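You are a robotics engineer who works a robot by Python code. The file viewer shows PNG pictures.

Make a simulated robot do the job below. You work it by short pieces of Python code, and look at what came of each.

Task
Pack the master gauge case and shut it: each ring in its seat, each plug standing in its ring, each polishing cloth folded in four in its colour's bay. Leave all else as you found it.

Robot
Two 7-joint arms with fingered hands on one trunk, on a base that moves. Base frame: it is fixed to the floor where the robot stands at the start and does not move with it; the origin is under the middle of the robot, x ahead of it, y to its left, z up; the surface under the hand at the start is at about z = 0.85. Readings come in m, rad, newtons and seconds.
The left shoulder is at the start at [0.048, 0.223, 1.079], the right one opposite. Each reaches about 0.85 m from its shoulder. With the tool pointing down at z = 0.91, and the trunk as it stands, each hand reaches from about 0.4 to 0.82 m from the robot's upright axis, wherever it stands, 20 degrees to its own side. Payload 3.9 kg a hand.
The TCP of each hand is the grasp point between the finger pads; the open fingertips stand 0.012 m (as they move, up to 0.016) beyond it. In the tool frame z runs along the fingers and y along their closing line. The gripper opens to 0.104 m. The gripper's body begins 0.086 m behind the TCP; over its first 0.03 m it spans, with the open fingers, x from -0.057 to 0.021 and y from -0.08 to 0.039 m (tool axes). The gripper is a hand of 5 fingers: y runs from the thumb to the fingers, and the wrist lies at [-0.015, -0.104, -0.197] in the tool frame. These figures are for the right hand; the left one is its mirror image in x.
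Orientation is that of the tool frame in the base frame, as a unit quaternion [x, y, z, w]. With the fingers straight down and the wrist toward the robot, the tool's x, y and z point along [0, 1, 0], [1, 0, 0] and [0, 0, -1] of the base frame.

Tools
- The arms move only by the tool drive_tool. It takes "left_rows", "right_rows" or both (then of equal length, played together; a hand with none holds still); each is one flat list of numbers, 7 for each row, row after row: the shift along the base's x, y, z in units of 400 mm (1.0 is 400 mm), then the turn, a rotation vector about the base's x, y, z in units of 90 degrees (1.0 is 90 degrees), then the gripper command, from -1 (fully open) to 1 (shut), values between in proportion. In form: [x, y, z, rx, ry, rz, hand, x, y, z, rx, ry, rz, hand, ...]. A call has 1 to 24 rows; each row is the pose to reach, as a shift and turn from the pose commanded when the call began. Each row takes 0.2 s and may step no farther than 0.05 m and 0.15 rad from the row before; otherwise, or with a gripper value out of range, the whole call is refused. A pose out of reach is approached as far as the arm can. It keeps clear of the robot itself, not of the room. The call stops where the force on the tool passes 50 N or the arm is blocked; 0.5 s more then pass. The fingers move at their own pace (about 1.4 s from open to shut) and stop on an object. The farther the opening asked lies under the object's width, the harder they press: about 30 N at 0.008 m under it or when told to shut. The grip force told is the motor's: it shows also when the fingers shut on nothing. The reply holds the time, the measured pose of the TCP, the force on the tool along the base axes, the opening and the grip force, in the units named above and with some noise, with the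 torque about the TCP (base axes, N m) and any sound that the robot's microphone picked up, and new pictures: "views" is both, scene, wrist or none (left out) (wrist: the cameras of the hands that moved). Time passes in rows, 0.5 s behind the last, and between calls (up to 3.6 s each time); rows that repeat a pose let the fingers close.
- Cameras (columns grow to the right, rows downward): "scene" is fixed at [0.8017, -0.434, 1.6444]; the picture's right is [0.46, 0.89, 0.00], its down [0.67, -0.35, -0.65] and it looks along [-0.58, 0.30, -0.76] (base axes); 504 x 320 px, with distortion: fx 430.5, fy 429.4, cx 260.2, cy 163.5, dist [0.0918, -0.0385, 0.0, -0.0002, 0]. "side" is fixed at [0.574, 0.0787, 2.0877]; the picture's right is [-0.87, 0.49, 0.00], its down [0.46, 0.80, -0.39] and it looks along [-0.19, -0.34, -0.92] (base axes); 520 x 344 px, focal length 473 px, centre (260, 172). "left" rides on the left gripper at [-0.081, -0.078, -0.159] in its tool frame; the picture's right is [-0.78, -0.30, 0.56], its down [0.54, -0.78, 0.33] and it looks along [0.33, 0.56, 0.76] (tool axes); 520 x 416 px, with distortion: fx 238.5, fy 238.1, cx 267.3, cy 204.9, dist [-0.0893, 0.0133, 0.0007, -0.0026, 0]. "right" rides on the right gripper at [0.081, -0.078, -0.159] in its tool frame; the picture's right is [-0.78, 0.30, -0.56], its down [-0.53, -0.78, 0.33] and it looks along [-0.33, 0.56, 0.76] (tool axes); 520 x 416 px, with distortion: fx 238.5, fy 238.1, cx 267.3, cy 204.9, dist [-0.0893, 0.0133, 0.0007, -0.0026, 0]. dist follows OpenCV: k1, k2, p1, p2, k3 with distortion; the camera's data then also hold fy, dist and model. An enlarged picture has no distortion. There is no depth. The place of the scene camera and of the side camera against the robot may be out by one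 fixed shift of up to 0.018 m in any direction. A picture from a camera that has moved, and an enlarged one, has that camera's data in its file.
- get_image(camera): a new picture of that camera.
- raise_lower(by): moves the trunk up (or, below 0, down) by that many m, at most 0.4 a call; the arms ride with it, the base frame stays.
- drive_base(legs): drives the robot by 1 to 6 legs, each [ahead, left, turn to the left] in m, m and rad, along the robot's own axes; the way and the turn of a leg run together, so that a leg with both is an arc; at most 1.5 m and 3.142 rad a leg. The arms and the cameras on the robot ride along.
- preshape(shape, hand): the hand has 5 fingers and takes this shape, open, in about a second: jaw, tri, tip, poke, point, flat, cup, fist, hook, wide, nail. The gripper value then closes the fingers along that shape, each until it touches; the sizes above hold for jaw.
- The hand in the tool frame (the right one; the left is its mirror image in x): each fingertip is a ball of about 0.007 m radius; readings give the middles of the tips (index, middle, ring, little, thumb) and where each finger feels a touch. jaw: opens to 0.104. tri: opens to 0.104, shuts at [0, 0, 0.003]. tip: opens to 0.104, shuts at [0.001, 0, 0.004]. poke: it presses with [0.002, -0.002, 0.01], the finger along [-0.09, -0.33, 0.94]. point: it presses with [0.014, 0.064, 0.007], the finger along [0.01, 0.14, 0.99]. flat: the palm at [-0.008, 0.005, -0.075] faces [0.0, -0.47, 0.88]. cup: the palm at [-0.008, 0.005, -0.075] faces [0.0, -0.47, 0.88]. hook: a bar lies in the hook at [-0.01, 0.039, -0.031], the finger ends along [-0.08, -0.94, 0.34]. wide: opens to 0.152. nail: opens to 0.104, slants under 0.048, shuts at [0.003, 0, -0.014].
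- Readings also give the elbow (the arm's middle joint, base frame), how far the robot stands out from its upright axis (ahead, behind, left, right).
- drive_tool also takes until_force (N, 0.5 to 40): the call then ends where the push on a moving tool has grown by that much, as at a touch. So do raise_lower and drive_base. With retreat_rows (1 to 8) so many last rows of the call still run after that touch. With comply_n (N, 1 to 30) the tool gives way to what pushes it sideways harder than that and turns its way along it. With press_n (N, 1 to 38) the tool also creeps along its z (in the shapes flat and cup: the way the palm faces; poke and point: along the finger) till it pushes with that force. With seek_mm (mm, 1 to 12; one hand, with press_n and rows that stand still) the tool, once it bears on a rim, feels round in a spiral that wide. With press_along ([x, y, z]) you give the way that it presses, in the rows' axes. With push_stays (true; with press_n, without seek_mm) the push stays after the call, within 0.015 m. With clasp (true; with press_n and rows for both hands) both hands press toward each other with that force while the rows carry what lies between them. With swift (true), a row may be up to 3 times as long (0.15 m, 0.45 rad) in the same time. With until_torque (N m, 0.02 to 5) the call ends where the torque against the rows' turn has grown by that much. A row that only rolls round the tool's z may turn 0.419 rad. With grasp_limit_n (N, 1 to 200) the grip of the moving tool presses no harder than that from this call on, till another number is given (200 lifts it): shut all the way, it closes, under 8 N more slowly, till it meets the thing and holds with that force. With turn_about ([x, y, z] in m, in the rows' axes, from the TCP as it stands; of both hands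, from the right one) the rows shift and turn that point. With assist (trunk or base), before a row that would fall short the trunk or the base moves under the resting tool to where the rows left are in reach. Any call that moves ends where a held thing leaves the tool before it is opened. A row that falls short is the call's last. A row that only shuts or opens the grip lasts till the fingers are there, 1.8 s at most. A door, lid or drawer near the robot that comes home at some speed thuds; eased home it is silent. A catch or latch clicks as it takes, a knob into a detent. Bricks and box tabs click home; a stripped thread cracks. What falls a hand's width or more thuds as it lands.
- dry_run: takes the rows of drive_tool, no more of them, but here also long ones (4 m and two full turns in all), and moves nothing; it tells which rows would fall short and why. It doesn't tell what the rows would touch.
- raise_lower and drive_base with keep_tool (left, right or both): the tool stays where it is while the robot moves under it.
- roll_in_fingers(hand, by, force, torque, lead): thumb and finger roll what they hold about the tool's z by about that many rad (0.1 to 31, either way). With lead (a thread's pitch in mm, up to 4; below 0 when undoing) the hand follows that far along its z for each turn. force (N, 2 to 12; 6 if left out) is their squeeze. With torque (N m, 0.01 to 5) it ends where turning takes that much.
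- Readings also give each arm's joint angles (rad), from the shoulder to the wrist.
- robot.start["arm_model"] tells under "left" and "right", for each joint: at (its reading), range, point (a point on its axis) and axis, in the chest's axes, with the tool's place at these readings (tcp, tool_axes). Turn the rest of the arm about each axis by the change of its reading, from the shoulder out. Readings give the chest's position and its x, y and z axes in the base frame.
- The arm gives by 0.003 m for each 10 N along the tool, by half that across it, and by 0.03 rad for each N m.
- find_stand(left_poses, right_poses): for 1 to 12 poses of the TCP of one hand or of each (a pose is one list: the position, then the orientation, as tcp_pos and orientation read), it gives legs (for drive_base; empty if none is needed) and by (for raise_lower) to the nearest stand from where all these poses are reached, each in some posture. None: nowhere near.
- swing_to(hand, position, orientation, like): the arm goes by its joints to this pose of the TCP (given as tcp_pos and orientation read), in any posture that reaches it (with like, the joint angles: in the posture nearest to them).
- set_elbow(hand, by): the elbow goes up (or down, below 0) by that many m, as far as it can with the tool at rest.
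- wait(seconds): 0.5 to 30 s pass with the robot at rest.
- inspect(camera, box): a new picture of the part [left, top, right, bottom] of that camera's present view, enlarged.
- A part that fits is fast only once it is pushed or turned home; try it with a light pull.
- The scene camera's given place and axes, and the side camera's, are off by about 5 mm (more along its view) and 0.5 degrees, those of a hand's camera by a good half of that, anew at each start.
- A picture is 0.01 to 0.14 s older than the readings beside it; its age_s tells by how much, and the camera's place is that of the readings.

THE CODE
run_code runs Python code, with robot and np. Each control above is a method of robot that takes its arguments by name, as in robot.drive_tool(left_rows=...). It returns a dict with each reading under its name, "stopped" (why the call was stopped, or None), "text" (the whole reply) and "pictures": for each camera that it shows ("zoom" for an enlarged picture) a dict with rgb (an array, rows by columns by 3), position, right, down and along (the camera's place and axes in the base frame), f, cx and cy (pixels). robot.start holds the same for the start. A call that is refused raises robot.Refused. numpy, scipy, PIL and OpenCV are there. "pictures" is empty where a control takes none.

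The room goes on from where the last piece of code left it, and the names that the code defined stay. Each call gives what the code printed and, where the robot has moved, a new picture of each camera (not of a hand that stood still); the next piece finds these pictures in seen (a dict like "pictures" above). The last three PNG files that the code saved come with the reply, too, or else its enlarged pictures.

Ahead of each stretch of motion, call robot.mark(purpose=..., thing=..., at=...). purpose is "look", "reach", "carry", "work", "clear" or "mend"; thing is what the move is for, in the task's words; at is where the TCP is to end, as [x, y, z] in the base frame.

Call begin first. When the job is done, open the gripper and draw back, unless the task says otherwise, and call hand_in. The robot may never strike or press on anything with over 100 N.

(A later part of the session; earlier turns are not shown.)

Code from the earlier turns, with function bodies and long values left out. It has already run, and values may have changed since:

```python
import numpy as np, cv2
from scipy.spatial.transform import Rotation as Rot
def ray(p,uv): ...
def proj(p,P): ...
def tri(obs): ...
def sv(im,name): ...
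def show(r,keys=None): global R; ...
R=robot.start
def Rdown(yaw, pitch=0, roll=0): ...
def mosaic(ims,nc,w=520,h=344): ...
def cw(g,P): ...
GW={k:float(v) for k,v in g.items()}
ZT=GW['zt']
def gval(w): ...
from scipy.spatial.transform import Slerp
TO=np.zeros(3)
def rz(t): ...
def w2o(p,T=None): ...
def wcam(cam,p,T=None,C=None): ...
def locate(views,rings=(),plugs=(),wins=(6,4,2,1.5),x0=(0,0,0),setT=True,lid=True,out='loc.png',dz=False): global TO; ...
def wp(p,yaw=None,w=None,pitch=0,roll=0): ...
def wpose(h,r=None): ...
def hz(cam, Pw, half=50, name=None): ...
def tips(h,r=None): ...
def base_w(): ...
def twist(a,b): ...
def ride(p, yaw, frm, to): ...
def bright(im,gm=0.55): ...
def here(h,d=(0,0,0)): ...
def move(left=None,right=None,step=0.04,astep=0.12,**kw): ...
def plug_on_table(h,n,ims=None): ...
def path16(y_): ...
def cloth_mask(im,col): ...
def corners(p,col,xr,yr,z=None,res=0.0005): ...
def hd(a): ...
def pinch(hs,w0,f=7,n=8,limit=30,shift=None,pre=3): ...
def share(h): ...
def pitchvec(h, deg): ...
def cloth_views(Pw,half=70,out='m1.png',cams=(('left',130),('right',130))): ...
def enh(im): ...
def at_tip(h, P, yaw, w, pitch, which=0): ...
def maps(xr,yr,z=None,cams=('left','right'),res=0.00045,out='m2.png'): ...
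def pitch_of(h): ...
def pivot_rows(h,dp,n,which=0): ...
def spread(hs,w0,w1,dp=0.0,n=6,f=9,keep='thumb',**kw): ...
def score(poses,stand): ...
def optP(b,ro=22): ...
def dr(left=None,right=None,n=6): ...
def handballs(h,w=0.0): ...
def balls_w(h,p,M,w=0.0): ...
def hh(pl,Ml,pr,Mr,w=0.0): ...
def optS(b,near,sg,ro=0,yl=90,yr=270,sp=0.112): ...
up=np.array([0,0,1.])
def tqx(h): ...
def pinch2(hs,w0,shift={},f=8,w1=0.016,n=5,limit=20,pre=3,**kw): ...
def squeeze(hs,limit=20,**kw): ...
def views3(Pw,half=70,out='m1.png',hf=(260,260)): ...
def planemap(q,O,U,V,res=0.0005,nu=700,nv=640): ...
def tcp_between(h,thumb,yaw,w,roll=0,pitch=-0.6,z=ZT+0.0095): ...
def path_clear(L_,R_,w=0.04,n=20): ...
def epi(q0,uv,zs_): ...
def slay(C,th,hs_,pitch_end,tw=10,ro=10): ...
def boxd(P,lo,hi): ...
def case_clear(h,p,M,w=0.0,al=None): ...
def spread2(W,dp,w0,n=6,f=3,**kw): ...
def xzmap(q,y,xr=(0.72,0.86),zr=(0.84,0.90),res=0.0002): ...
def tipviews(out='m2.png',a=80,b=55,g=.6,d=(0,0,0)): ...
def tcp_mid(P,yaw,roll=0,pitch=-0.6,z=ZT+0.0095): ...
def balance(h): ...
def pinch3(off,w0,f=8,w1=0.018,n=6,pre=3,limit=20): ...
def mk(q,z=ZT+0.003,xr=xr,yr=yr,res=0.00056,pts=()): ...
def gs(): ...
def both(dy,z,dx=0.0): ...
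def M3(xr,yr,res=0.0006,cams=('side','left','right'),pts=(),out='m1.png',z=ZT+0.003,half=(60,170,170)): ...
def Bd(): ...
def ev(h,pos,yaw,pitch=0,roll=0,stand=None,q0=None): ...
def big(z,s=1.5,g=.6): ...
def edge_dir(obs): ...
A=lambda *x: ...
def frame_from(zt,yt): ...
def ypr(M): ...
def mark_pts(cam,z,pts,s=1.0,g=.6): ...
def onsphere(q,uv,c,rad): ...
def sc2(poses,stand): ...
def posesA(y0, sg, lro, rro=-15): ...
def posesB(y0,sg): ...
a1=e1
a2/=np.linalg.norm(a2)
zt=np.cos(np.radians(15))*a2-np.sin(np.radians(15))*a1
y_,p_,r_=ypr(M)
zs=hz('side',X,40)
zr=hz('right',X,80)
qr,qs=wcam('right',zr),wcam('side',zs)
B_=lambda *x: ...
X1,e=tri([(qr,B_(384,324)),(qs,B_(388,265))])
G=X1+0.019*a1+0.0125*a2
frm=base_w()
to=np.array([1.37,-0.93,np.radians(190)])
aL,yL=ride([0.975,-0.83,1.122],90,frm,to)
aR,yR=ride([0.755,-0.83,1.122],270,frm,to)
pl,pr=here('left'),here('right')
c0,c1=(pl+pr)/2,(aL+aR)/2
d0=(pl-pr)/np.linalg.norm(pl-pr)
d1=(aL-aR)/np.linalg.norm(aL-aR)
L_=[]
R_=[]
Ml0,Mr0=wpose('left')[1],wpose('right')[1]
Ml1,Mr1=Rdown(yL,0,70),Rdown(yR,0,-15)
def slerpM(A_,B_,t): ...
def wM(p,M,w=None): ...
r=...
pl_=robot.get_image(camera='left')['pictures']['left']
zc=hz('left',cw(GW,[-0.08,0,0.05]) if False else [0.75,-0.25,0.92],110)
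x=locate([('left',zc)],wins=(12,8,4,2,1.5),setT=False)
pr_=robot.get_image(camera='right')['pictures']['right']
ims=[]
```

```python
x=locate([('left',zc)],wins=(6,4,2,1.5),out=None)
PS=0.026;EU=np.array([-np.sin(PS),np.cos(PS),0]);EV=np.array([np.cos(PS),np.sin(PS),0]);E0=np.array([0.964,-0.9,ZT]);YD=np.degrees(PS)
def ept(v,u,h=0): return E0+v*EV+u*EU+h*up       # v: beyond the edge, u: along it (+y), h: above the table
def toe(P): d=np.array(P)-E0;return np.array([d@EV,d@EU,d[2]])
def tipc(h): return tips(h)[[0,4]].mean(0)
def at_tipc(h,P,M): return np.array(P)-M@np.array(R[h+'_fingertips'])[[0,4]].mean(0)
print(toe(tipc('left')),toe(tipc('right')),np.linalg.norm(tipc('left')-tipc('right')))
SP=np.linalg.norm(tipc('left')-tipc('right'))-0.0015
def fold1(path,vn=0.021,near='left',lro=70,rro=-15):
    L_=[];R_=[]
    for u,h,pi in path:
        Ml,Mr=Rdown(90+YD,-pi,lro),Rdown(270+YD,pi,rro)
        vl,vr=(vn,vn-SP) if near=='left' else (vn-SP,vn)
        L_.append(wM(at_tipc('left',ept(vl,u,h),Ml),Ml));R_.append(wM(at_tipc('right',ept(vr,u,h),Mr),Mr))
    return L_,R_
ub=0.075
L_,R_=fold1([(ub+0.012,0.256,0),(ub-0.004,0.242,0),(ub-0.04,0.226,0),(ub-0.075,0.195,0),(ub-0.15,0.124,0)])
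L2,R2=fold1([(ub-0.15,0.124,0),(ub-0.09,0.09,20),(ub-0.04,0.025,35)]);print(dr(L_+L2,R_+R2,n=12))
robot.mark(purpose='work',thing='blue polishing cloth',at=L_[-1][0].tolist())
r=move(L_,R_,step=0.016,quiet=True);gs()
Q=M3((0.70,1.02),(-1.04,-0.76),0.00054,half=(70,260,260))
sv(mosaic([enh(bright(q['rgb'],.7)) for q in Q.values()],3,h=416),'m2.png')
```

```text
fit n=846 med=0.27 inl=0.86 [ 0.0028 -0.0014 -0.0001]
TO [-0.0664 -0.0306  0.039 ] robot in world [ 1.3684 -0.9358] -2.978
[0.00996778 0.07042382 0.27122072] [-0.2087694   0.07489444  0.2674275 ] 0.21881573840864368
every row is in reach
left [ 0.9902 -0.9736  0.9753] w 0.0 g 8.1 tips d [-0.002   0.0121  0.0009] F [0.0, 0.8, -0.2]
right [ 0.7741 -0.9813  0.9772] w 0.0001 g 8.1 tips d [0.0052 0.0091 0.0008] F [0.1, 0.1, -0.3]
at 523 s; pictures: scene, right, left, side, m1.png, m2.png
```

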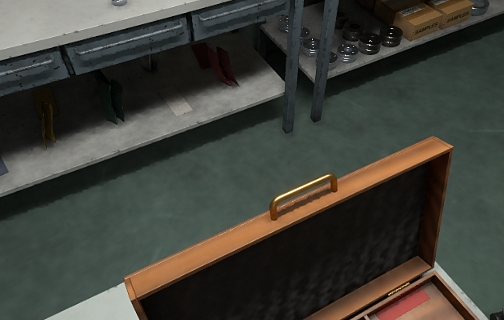

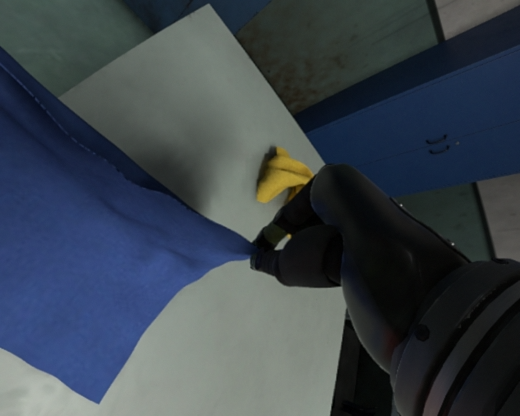

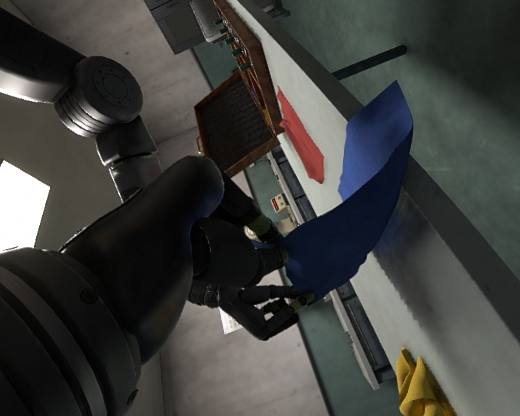

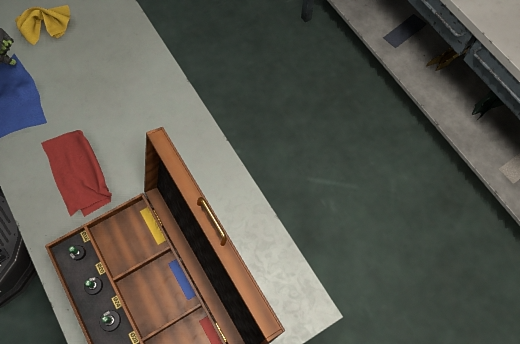

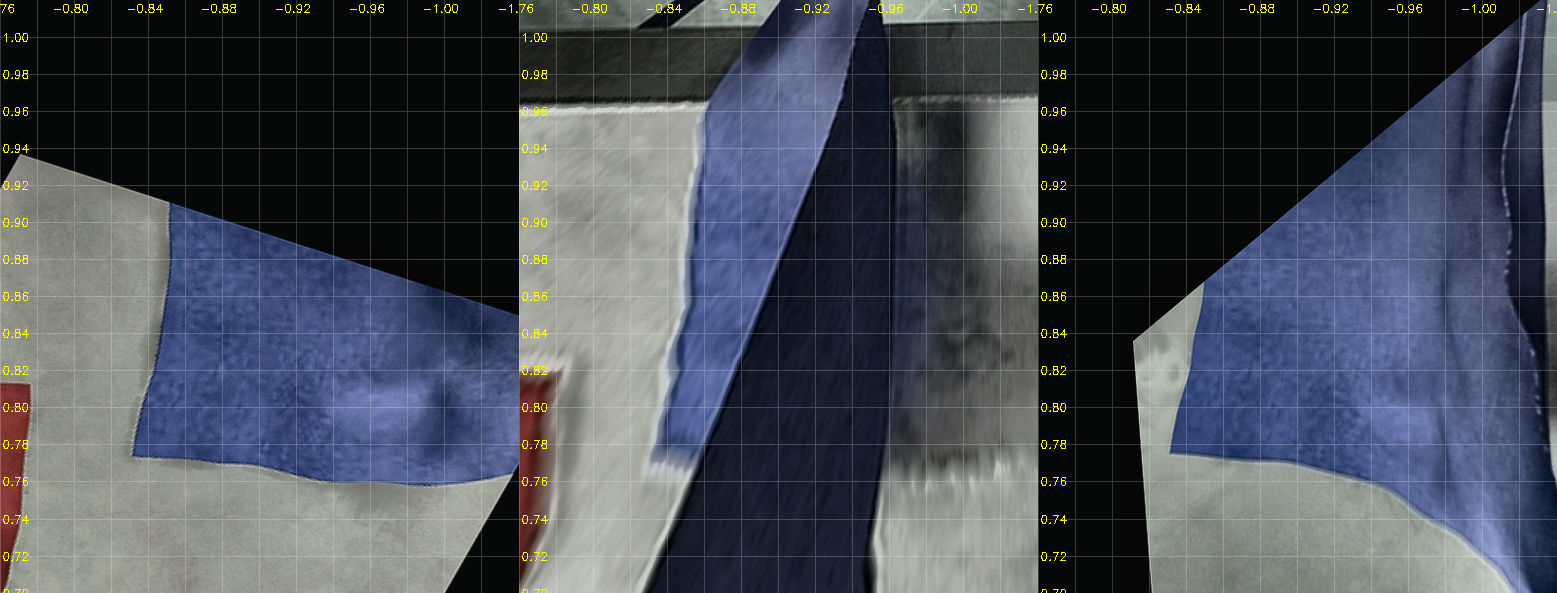

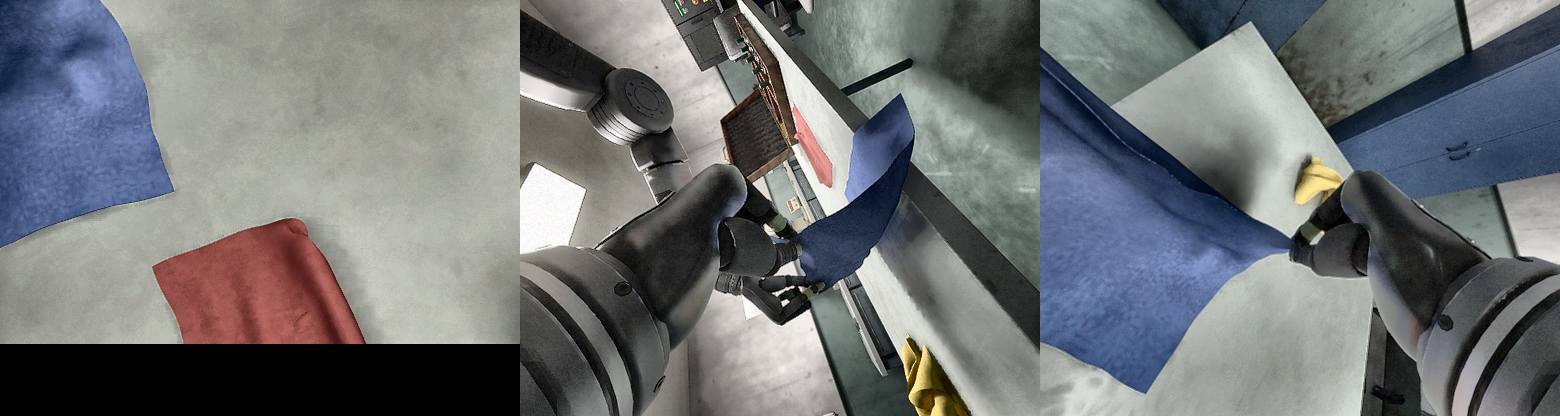

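```python
def two(Lp,Rp,pi=0,lro=70,rro=-15,yaw=0):
    Ml,Mr=Rdown(90+YD+yaw,-pi,lro),Rdown(270+YD+yaw,pi,rro)
    return wM(at_tipc('left',ept(*Lp),Ml),Ml),wM(at_tipc('right',ept(*Rp),Mr),Mr)
a,b=two((0.010,-0.083,0.124),(0.010-SP+0.002,-0.108,0.122))
r=move([a],[b],step=0.01,quiet=True);gs();print(toe(tipc('left')).round(3),toe(tipc('right')).round(3))
Q=M3((0.70,1.02),(-1.04,-0.76),0.00054,half=(70,260,260),pts=[tipc('left'),tipc('right')])
sv(mosaic([enh(bright(q['rgb'],.7)) for q in Q.values()],3,h=416),'m2.png')
```

```text
left [ 0.9792 -0.9815  0.9764] w 0.0 g 8.0 tips d [-0.002   0.0121  0.0009] F [-1.0, -0.7, 0.5]
right [ 0.7614 -1.0149  0.9759] w 0.0001 g 7.7 tips d [0.0052 0.0091 0.0008] F [1.7, 0.6, -0.8]
[ 0.01  -0.083  0.125] [-0.207 -0.108  0.123]
at 525 s; pictures: scene, right, left, side, m1.png, m2.png
```

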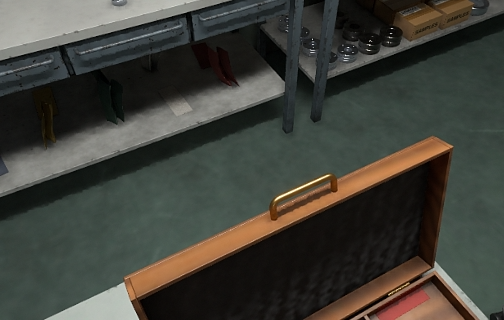

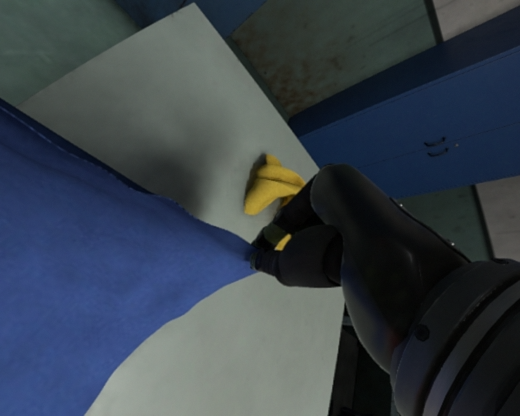

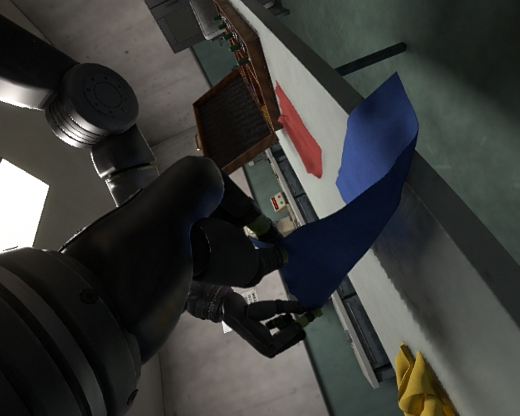

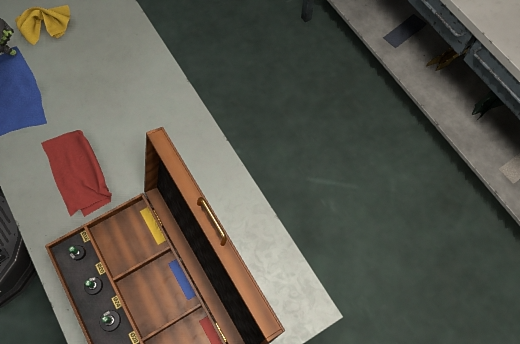

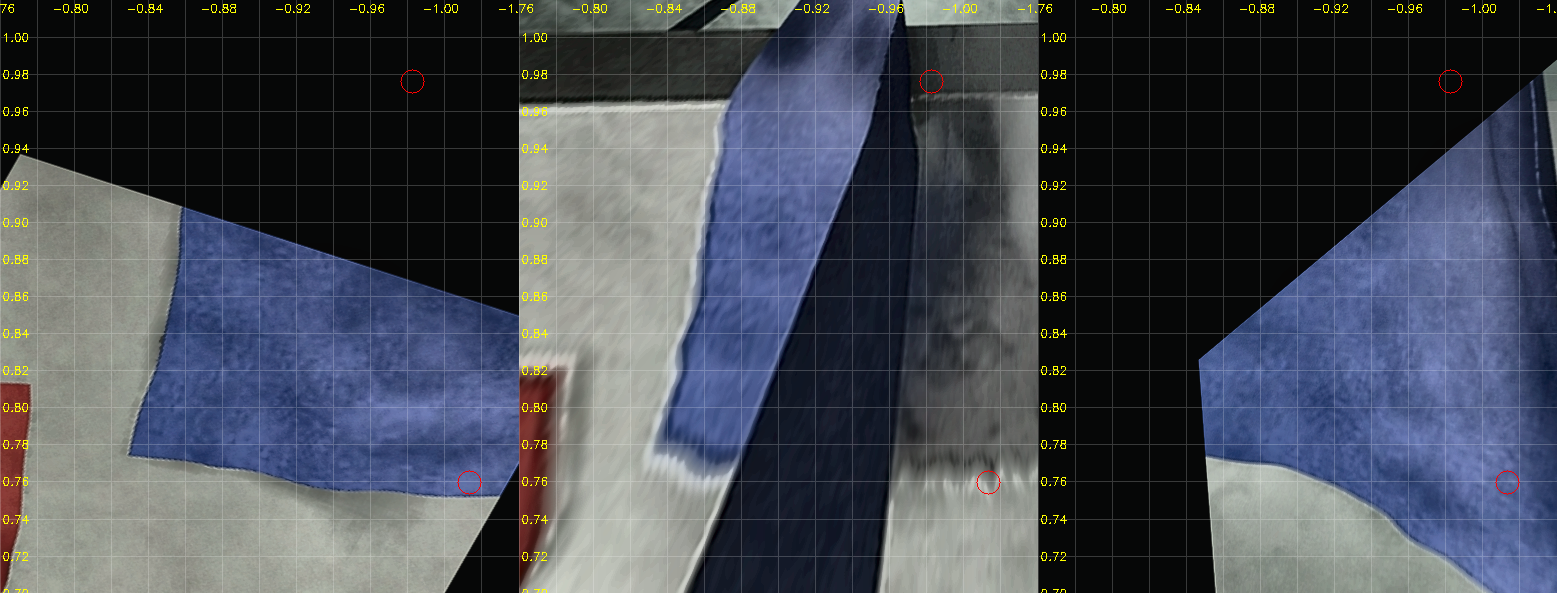

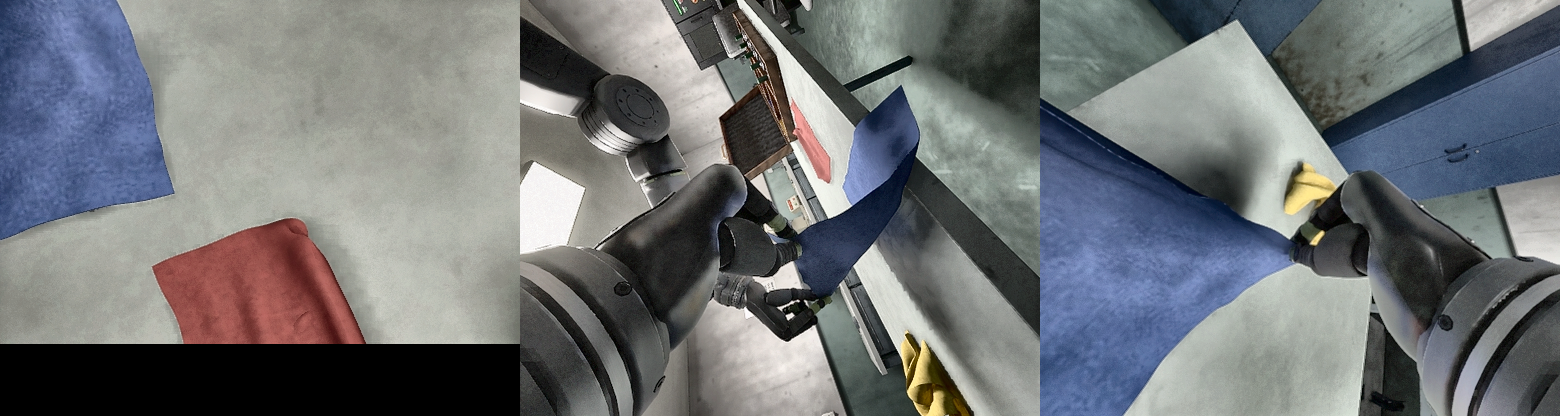

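```python
L_,R_=fold1([(-0.035,0.19,0),(0.03,0.245,0),(0.07,0.268,0)],vn=0.0)
robot.mark(purpose='mend',thing='blue polishing cloth',at=L_[-1][0].tolist())
r=move(L_,R_,step=0.018,quiet=True);gs();print(toe(tipc('left')).round(3),toe(tipc('right')).round(3))
```

```text
left [ 0.9655 -0.8291  1.1183] w 0.0 g 7.8 tips d [-0.002   0.0121  0.0009] F [-1.3, 0.5, 1.2]
right [ 0.7459 -0.8384  1.1216] w 0.0001 g 7.9 tips d [0.0052 0.0091 0.0008] F [0.3, -1.1, -0.3]
[0.    0.07  0.267] [-0.218  0.069  0.268]
at 529 s; pictures: scene, right, left, side
```

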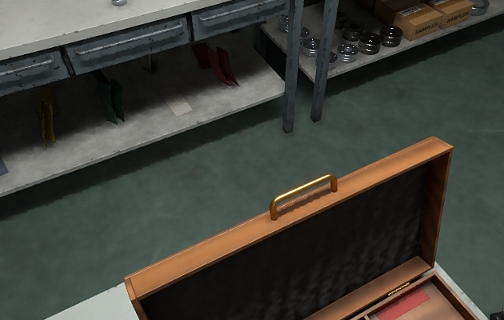

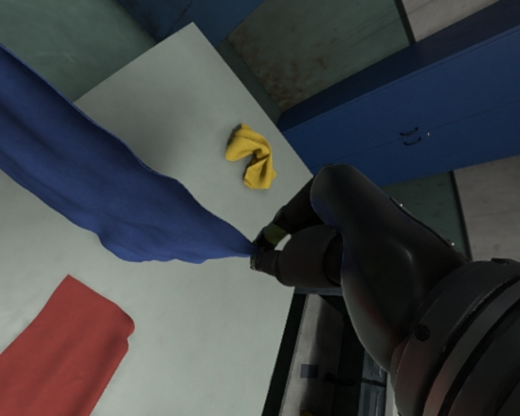

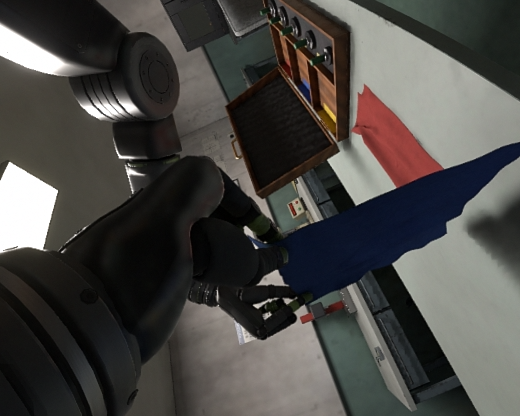

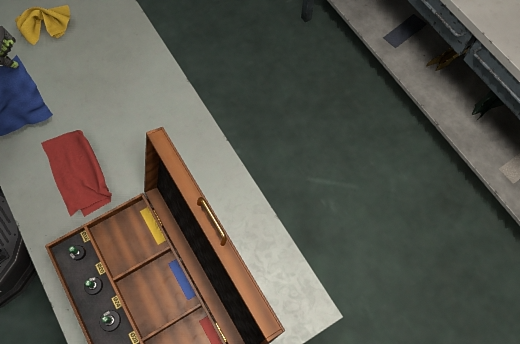

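```python
zs=hz('side',ept(-0.15,0.07,0.1),70);qs=wcam('side',zs)
pL=robot.get_image(camera='left')['pictures']['left'];pR=robot.get_image(camera='right')['pictures']['right']
def vmap(q,u,vr=(-0.28,0.06),hr=(-0.03,0.31),res=0.00065):
    nu,nv=int((vr[1]-vr[0])/res),int((hr[1]-hr[0])/res)
    im=np.ascontiguousarray(enh(planemap(q,ept(vr[0],u,hr[1]),EV,-up,res,nu,nv)));ov=im.copy()
    for v in np.arange(np.ceil(vr[0]/.02)*.02,vr[1],.02): c=int((v-vr[0])/res);cv2.line(ov,(c,0),(c,nv),(255,255,255),1)
    for h in np.arange(np.ceil(hr[0]/.02)*.02,hr[1],.02): r_=int((hr[1]-h)/res);cv2.line(ov,(0,r_),(nu,r_),(255,255,255),1)
    im=cv2.addWeighted(im,.8,ov,.2,0)
    for v in np.arange(np.ceil(vr[0]/.04)*.04,vr[1],.04): cv2.putText(im,'%.2f'%v,(int((v-vr[0])/res)-18,12),0,.38,(255,255,0),1)
    for h in np.arange(np.ceil(hr[0]/.02)*.02,hr[1],.02): cv2.putText(im,'%.2f'%h,(2,int((hr[1]-h)/res)+4),0,.38,(255,255,0),1)
    return im
sv(np.hstack([vmap(q,0.07) for q in(qs,wcam('left',pL),wcam('right',pR))]),'m1.png')
sv(mosaic([big(z,1,.6) for z in(zs,pL,pR)],3,h=416),'m2.png')
```

```text
at 530 s; pictures: m1.png, m2.png
```

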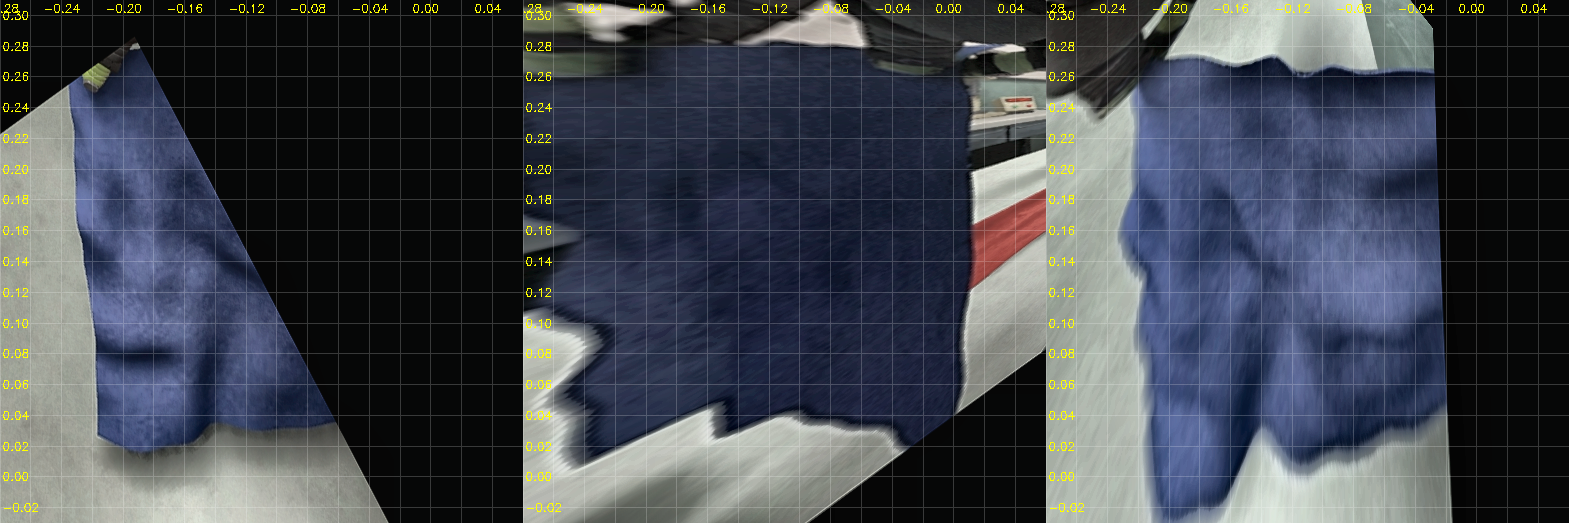

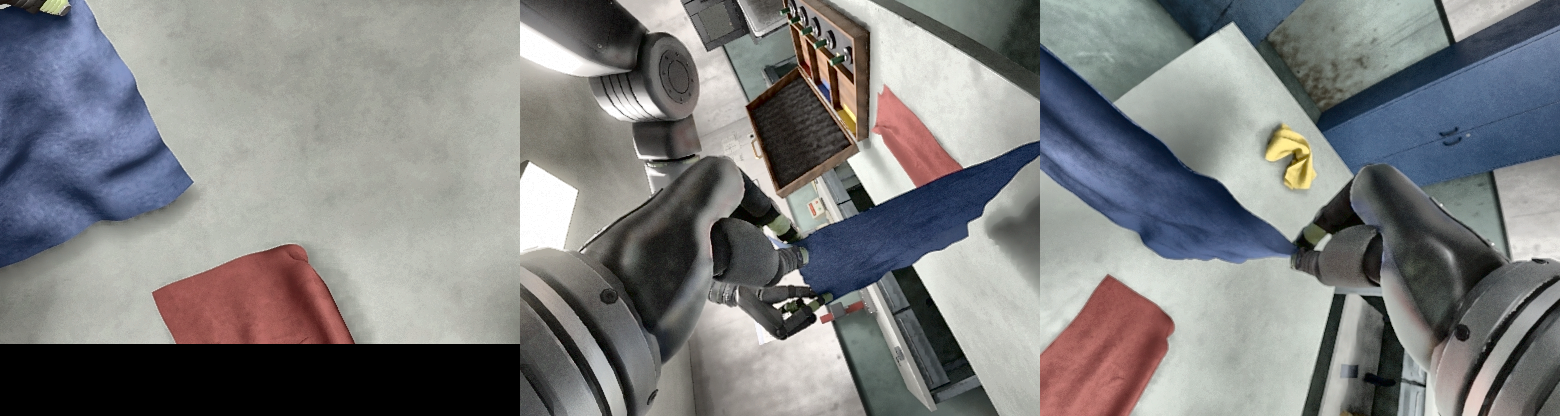

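```python
def seq(path,**kw):
    L_=[];R_=[]
    for v,u,h,pi,du in path:
        a,b=two((v,u+du/2,h),(v-np.sqrt(SP**2-du**2),u-du/2,h),pi,**kw);L_.append(a);R_.append(b)
    return L_,R_
ub=0.062
L_,R_=seq([(0.0,ub,0.244,0,0.004),(0.002,ub-0.03,0.224,0,0.008),(0.005,ub-0.062,0.19,0,0.01),(0.011,ub-0.128,0.12,0,0.01)])
robot.mark(purpose='work',thing='blue polishing cloth',at=L_[-1][0].tolist())
r=move(L_,R_,step=0.016,quiet=True);print(toe(tipc('left')).round(3),toe(tipc('right')).round(3))
def emap(q,vr=(-0.26,0.07),ur=(-0.12,0.12),h=0.002,res=0.0005,pts=()):
    # up = beyond the edge, left = +u
    nu,nv=int((ur[1]-ur[0])/res),int((vr[1]-vr[0])/res)
    im=np.ascontiguousarray(enh(planemap(q,ept(vr[1],ur[1],h),-EU,-EV,res,nu,nv)));ov=im.copy()
    for v in np.arange(np.ceil(vr[0]/.02)*.02,vr[1],.02): r_=int((vr[1]-v)/res);cv2.line(ov,(0,r_),(nu,r_),(255,255,255),1)
    for u in np.arange(np.ceil(ur[0]/.02)*.02,ur[1],.02): c=int((ur[1]-u)/res);cv2.line(ov,(c,0),(c,nv),(255,255,255),1)
    im=cv2.addWeighted(im,.8,ov,.2,0)
    for v in np.arange(np.ceil(vr[0]/.02)*.02,vr[1],.02): cv2.putText(im,'%.2f'%v,(2,int((vr[1]-v)/res)+4),0,.38,(255,255,0),1)
    for u in np.arange(np.ceil(ur[0]/.04)*.04,ur[1],.04): cv2.putText(im,'%.2f'%u,(int((ur[1]-u)/res)-16,12),0,.38,(255,255,0),1)
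    for P in pts: v,u,_=toe(P);cv2.circle(im,(int((ur[1]-u)/res),int((vr[1]-v)/res)),int(.007/res),(255,0,0),1)
    return im
def E3(uc=0.0,half=70,**kw):
    Q={'side':wcam('side',hz('side',ept(-0.15,uc,0),half))}
    for h in('left','right'):Q[h]=wcam(h,robot.get_image(camera=h)['pictures'][h])
    sv(np.hstack([emap(q,ur=(uc-0.12,uc+0.12),pts=[tipc('left'),tipc('right')],**kw) for q in Q.values()]),'m1.png')
    sv(mosaic([big(q,1,.6) for q in Q.values()],3,h=416),'m2.png');return Q
Q=E3()
```

```text
[ 0.012 -0.062  0.121] [-0.204 -0.072  0.12 ]
at 534 s; pictures: scene, right, left, side, m1.png, m2.png
```

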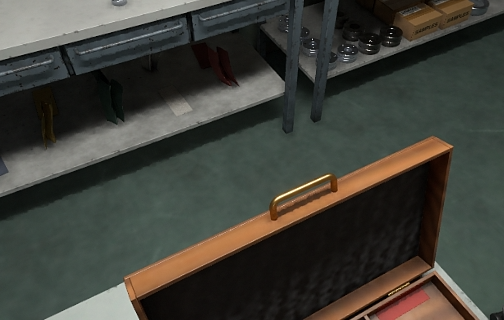

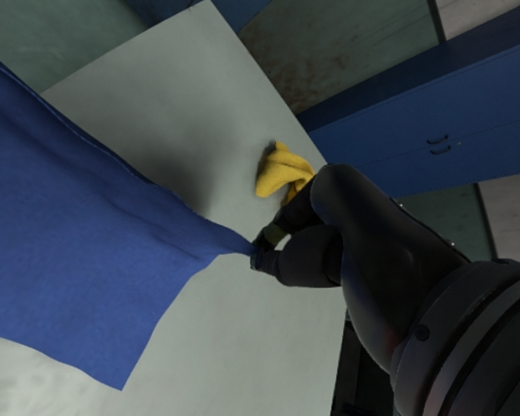

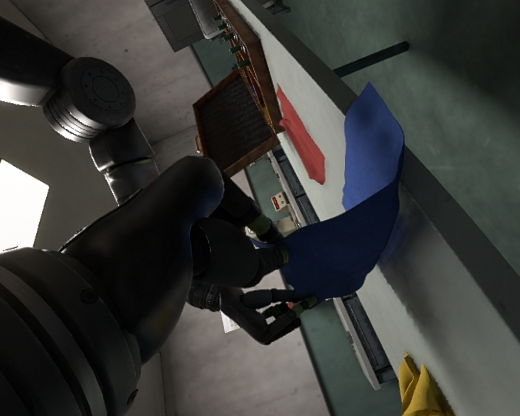

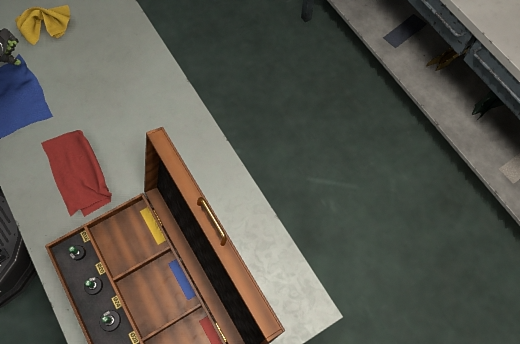

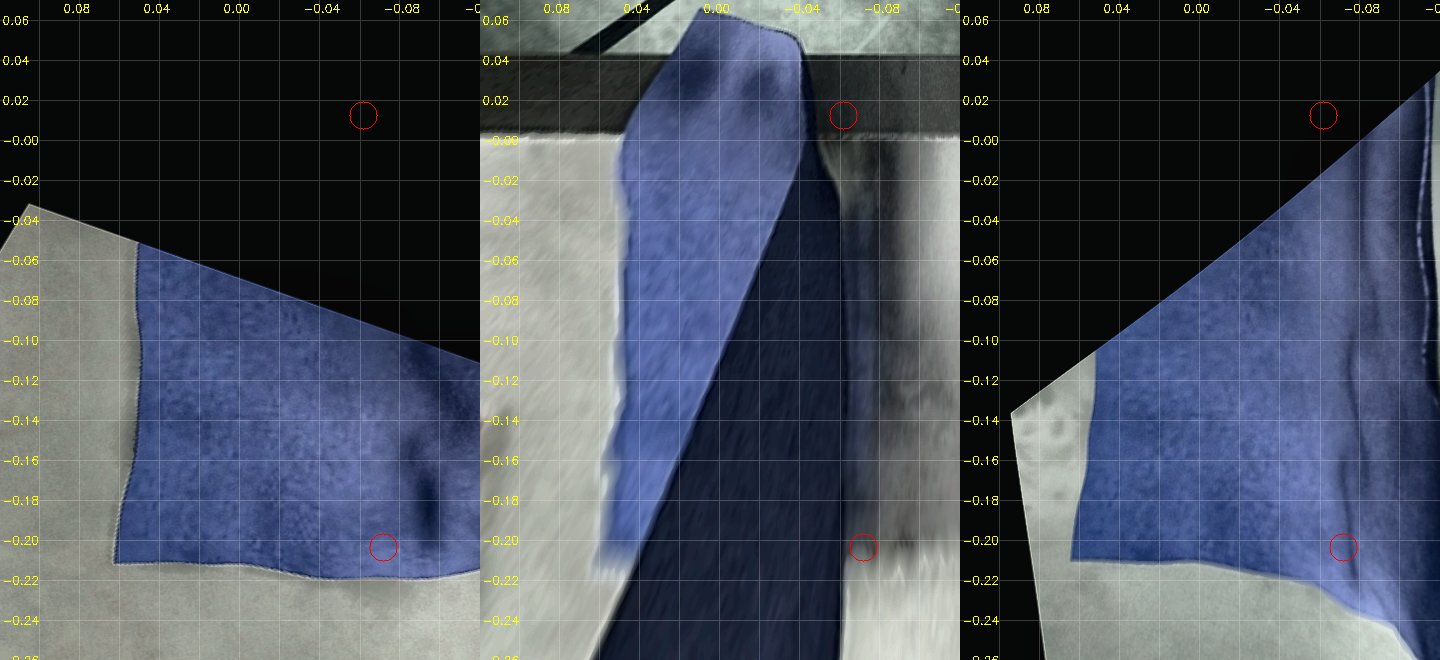

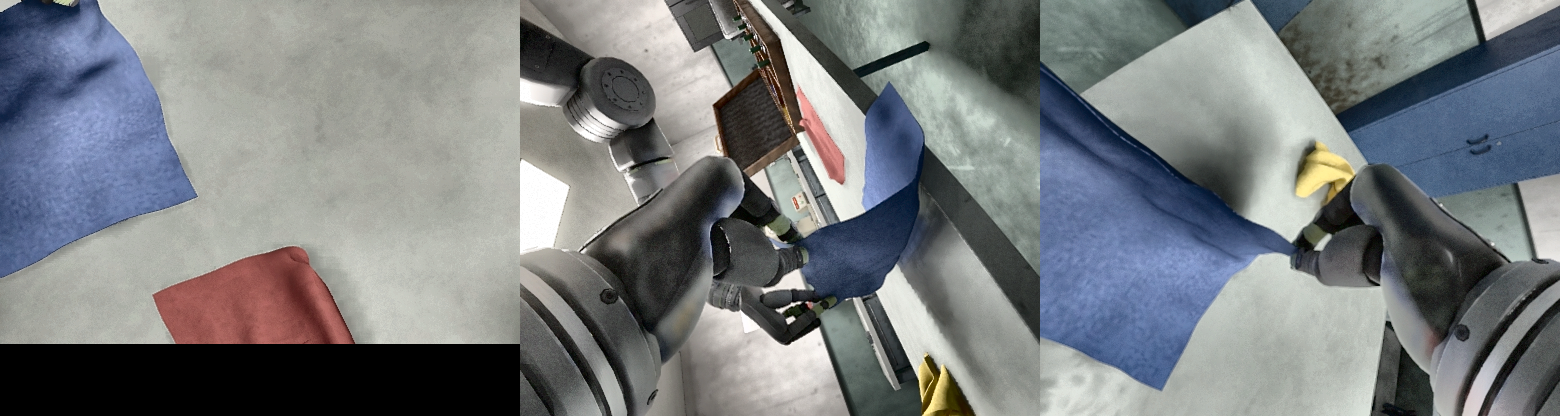

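```python
def onplane(q,uv,P0,nrm):
    v=ray(q,uv)[0];o=np.array(q['position'],float);return o+v*((np.array(P0)-o)@nrm)/(v@nrm)
print('near corner',toe(onplane(Q['left'],(370,81),ept(0,0.047),EU)).round(3))
L_,R_=seq([(0.015,-0.04,0.108,8,0.004),(0.02,-0.002,0.076,20,-0.003),(0.023,0.021,0.04,32,-0.008),(0.024,0.028,0.021,40,-0.009)])
robot.mark(purpose='work',thing='blue polishing cloth',at=L_[-1][0].tolist())
r=move(L_,R_,step=0.014,astep=0.08,quiet=True);gs();print(toe(tipc('left')).round(3),toe(tipc('right')).round(3))
Q=E3()
```

```text
near corner [ 0.035  0.047 -0.024]
left [ 0.9877 -0.8741  0.8702] w 0.0 g 8.1 tips d [-0.0021  0.0123  0.0016] F [0.0, -0.1, -0.3]
right [ 0.77   -0.8679  0.8736] w 0.0001 g 8.2 tips d [ 0.0061  0.0087 -0.0002] F [-0.2, 0.6, 0.5]
[0.021 0.024 0.02 ] [-0.195  0.037  0.02 ]
at 538 s; pictures: scene, right, left, side, m1.png, m2.png
```

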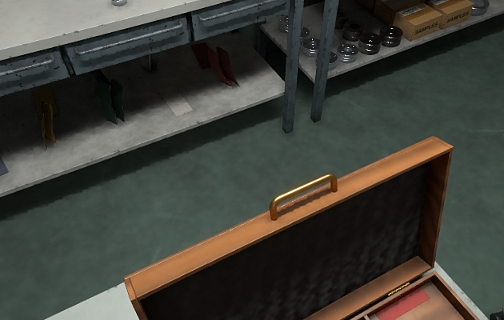

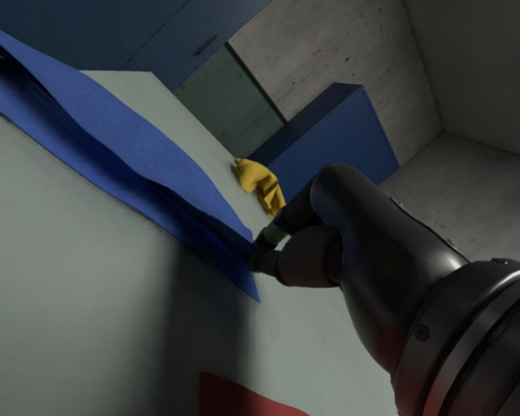

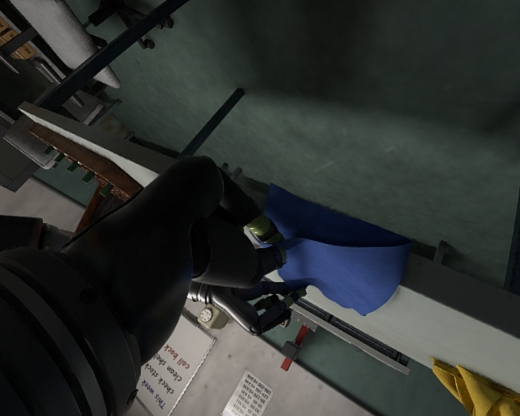

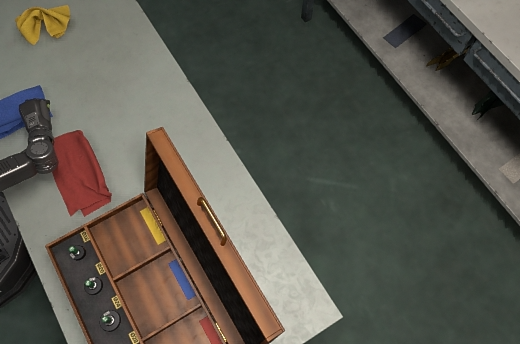

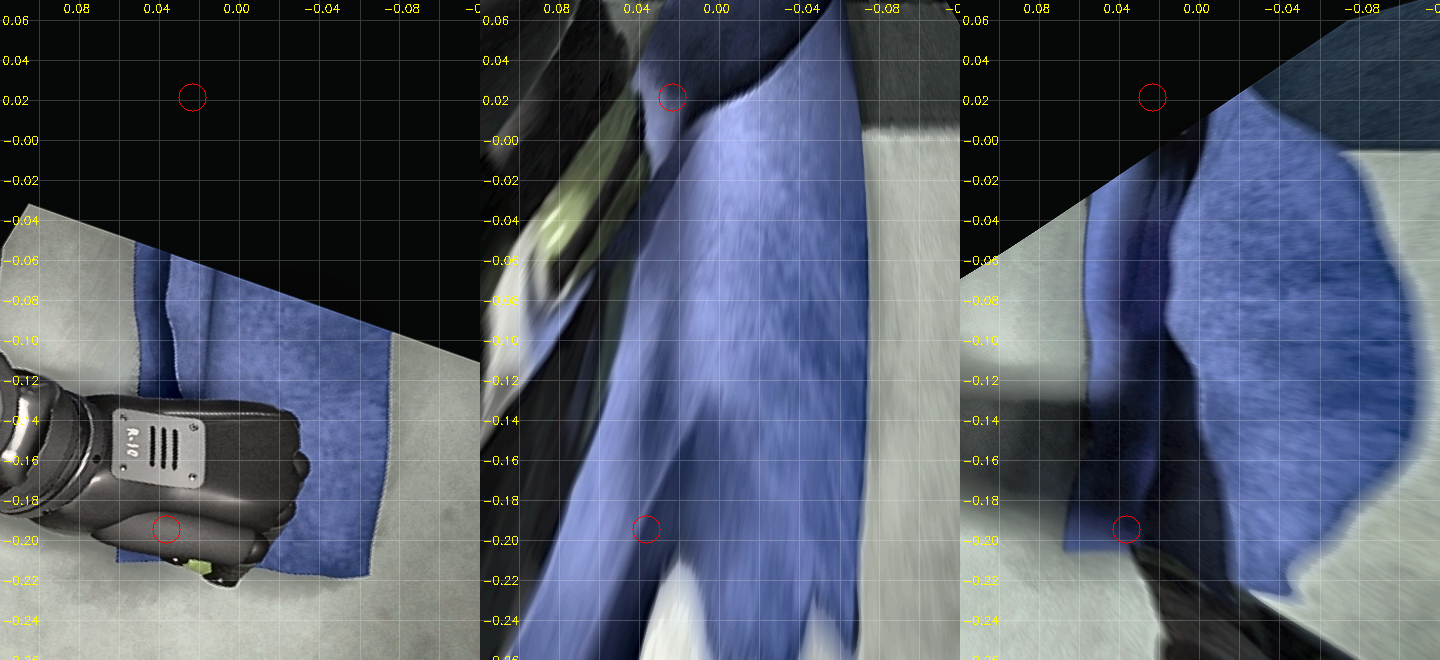

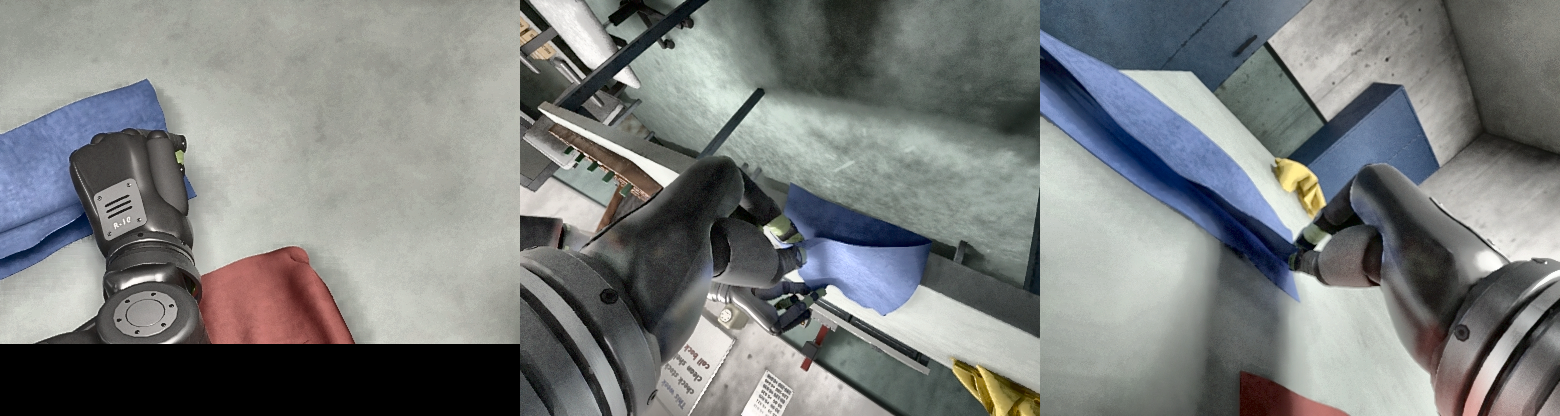

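```python
zl=robot.inspect(camera='left',box=[235,160,435,320])['pictures']['zoom']
zr=robot.inspect(camera='right',box=[0,30,340,310])['pictures']['zoom']
sv(np.hstack([big(zl,1.5,.55),big(zr,1.5,.55)]),'m1.png')
ql=wcam('left',zl)
def uhmap(q,v,ur=(-0.10,0.09),hr=(-0.05,0.06),res=0.00025):
    nu,nv=int((ur[1]-ur[0])/res),int((hr[1]-hr[0])/res)
    im=np.ascontiguousarray(enh(bright(planemap(q,ept(v,ur[0],hr[1]),EU,-up,res,nu,nv),.6)));ov=im.copy()
    for u in np.arange(np.ceil(ur[0]/.01)*.01,ur[1],.01): c=int((u-ur[0])/res);cv2.line(ov,(c,0),(c,nv),(255,255,255),1)
    for h in np.arange(np.ceil(hr[0]/.01)*.01,hr[1],.01): r_=int((hr[1]-h)/res);cv2.line(ov,(0,r_),(nu,r_),(255,255,255),1)
    im=cv2.addWeighted(im,.85,ov,.15,0)
    for u in np.arange(np.ceil(ur[0]/.02)*.02,ur[1],.02): cv2.putText(im,'%.2f'%u,(int((u-ur[0])/res)-18,12),0,.38,(255,255,0),1)
    for h in np.arange(np.ceil(hr[0]/.01)*.01,hr[1],.01): cv2.putText(im,'%.2f'%h,(2,int((hr[1]-h)/res)+4),0,.38,(255,255,0),1)
    return im
print(toe(ql['position']))
sv(np.hstack([uhmap(ql,0.034),uhmap(ql,-0.1)]),'m2.png')
```

```text
[ 0.20011647 -0.0482735   0.05875227]
at 538 s; pictures: m1.png, m2.png
```

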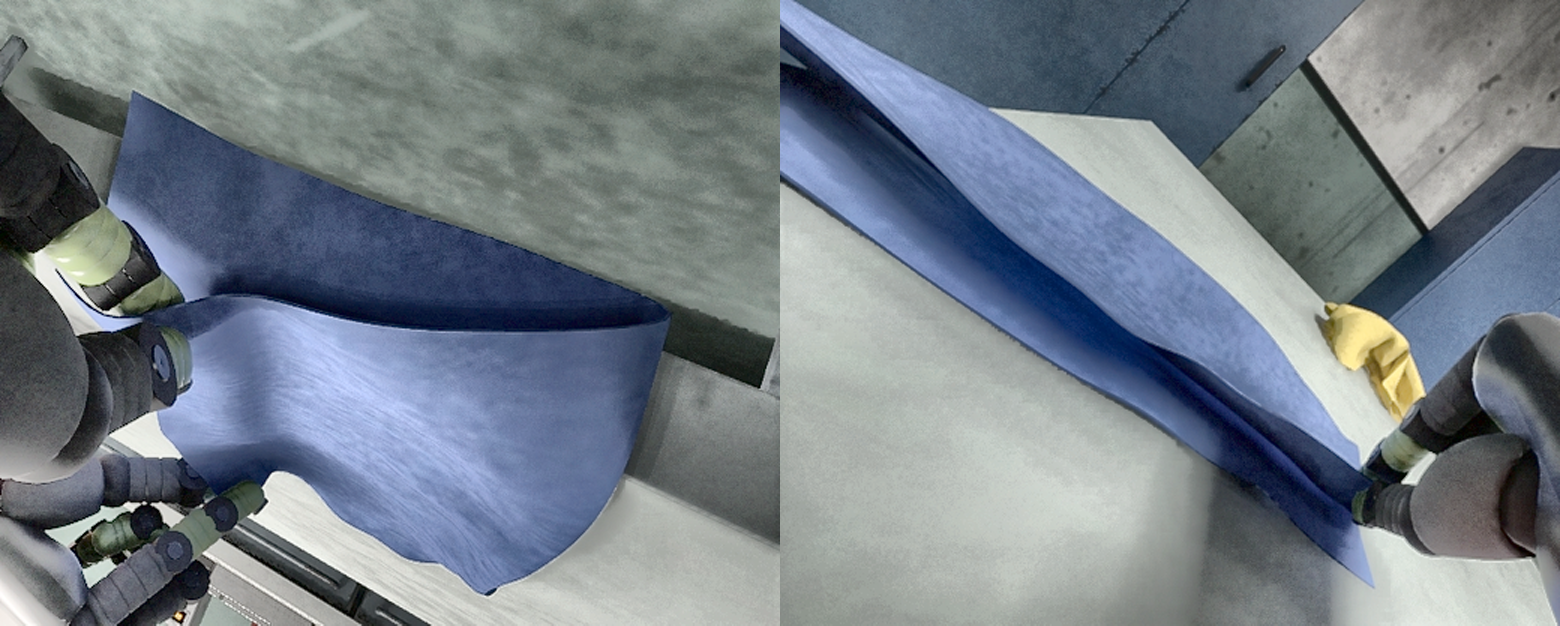

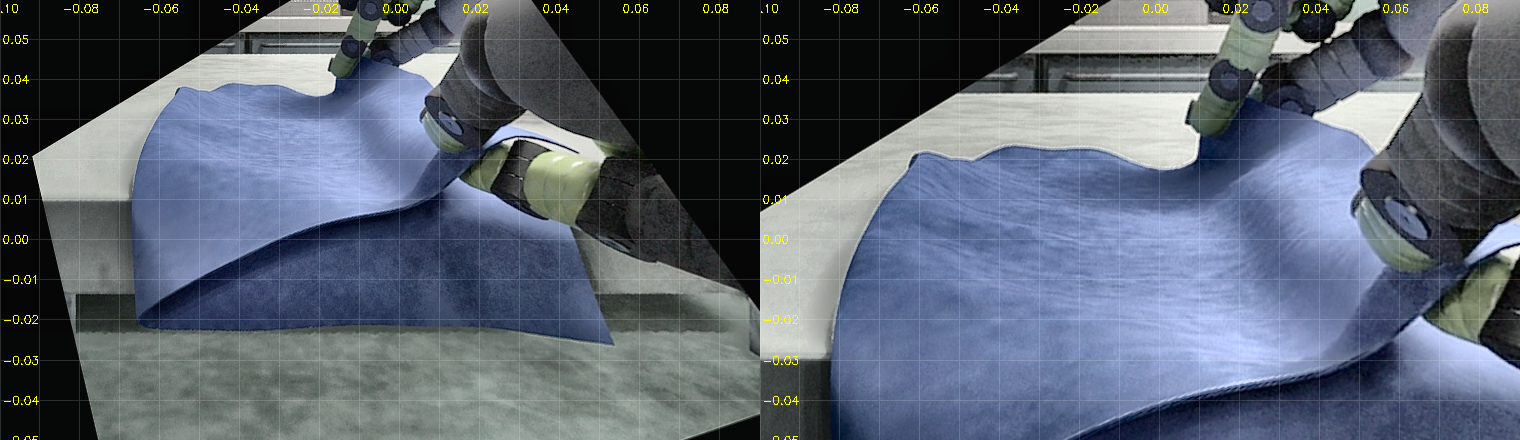

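```python
for pi in(70,80,90):
    for ro in(20,25):
        Ml,Mr=Rdown(180+YD,pi,-ro),Rdown(180+YD,pi,ro);a,b=ept(0.026,-0.051,-0.004),ept(0.026,0.038,-0.004)
        print(pi,ro,'hh',round(hh(a,Ml,b,Mr,0.05),3))
    ev('left',a,180+YD,pi,-22,q0=R['left_joint angles']);ev('right',b,180+YD,pi,22,q0=R['right_joint angles'])
    ev('left',a+[0.06,0,0],180+YD,pi,-22);ev('right',b+[0.06,0,0],180+YD,pi,22)
print(R['left_joint angles'],R['right_joint angles'])
```

```text
70 20 hh -0.016
70 25 hh 0.017
left [ 0.991 -0.95   0.846] 181.48969026734014 70 -22 | [ 0.75  0.22 -2.2   1.37 -1.3  -1.62  2.46] err 0.0001 ext 0.514 self 0.109 lim 0.36 [ 1.19 -1.25  1.02]
right [ 0.989 -0.861  0.846] 181.48969026734014 70 22 | [-0.42 -0.29  0.24  1.55  2.43 -0.92 -2.52] err 0.0 ext 0.479 self 0.022 lim 0.11 [ 1.44 -0.79  0.97]
left [ 1.051 -0.95   0.846] 181.48969026734014 70 -22 | [ 0.66  0.27 -2.2   1.47 -1.41 -1.68  2.35] err 0.0001 ext 0.494 self 0.112 lim 0.33 [ 1.22 -1.26  1.  ]
right [ 1.049 -0.861  0.846] 181.48969026734014 70 22 | [ 0.55  0.6  -2.13  1.61 -1.49 -1.86  2.38] err 0.0001 ext 0.466 self 0.147 lim 0.15 [ 1.16 -0.57  1.02]
80 20 hh -0.016
80 25 hh 0.017
left [ 0.991 -0.95   0.846] 181.48969026734014 80 -22 | [ 0.01  0.15 -0.9   1.16  0.49  1.05 -0.3 ] err 0.0001 ext 0.548 self 0.089 lim 0.55 [ 1.38 -1.19  0.94]
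right [ 0.989 -0.861  0.846] 181.48969026734014 80 22 | [-0.33 -0.25  0.26  1.36  2.54 -1.15 -2.67] err 0.0 ext 0.515 self 0.028 lim 0.15 [ 1.42 -0.78  0.96]
left [ 1.051 -0.95   0.846] 181.48969026734014 80 -22 | [ 0.66  0.17 -2.31  1.28 -1.44 -1.84  2.4 ] err 0.0001 ext 0.529 self 0.099 lim 0.17 [ 1.21 -1.23  1.  ]
right [ 1.049 -0.861  0.846] 181.48969026734014 80 22 | [ 0.56  0.5  -2.2   1.43 -1.53 -2.01  2.39] err 0.0001 ext 0.502 self 0.136 lim 0.0 [ 1.15 -0.6   1.01]
90 20 hh -0.016
90 25 hh 0.017
left [ 0.991 -0.95   0.846] 181.48969026734014 90 -22 | [ 0.12  0.09 -1.    0.91  0.48  1.34 -0.29] err 0.0001 ext 0.583 self 0.081 lim 0.49 [ 1.35 -1.18  0.94]
right [ 0.989 -0.861  0.846] 181.48969026734014 90 22 | [-0.23 -0.2   0.24  1.15  2.63 -1.39 -2.81] err 0.0 ext 0.55 self 0.039 lim 0.19 [ 1.39 -0.77  0.95]
left [ 1.051 -0.95   0.846] 181.48969026734014 90 -22 | [ 0.65  0.07 -2.41  1.07 -1.43 -1.99  2.45] err 0.0001 ext 0.563 self 0.085 lim 0.02 [ 1.21 -1.2   1.  ]
right [ 1.049 -0.861  0.846] 181.48969026734014 90 22 | [ 0.45  0.48 -2.03  1.24 -1.73 -2.01  2.41] err 0.0001 ext 0.536 self 0.131 lim 0.0 [ 1.18 -0.61  0.99]
[0.88, 0.051, -1.852, 1.758, -0.113, -1.323, -0.49] [0.724, 0.415, -0.522, 0.703, 2.101, -1.19, -1.97]
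at 538 s; pictures: none, as the robot has not moved
```

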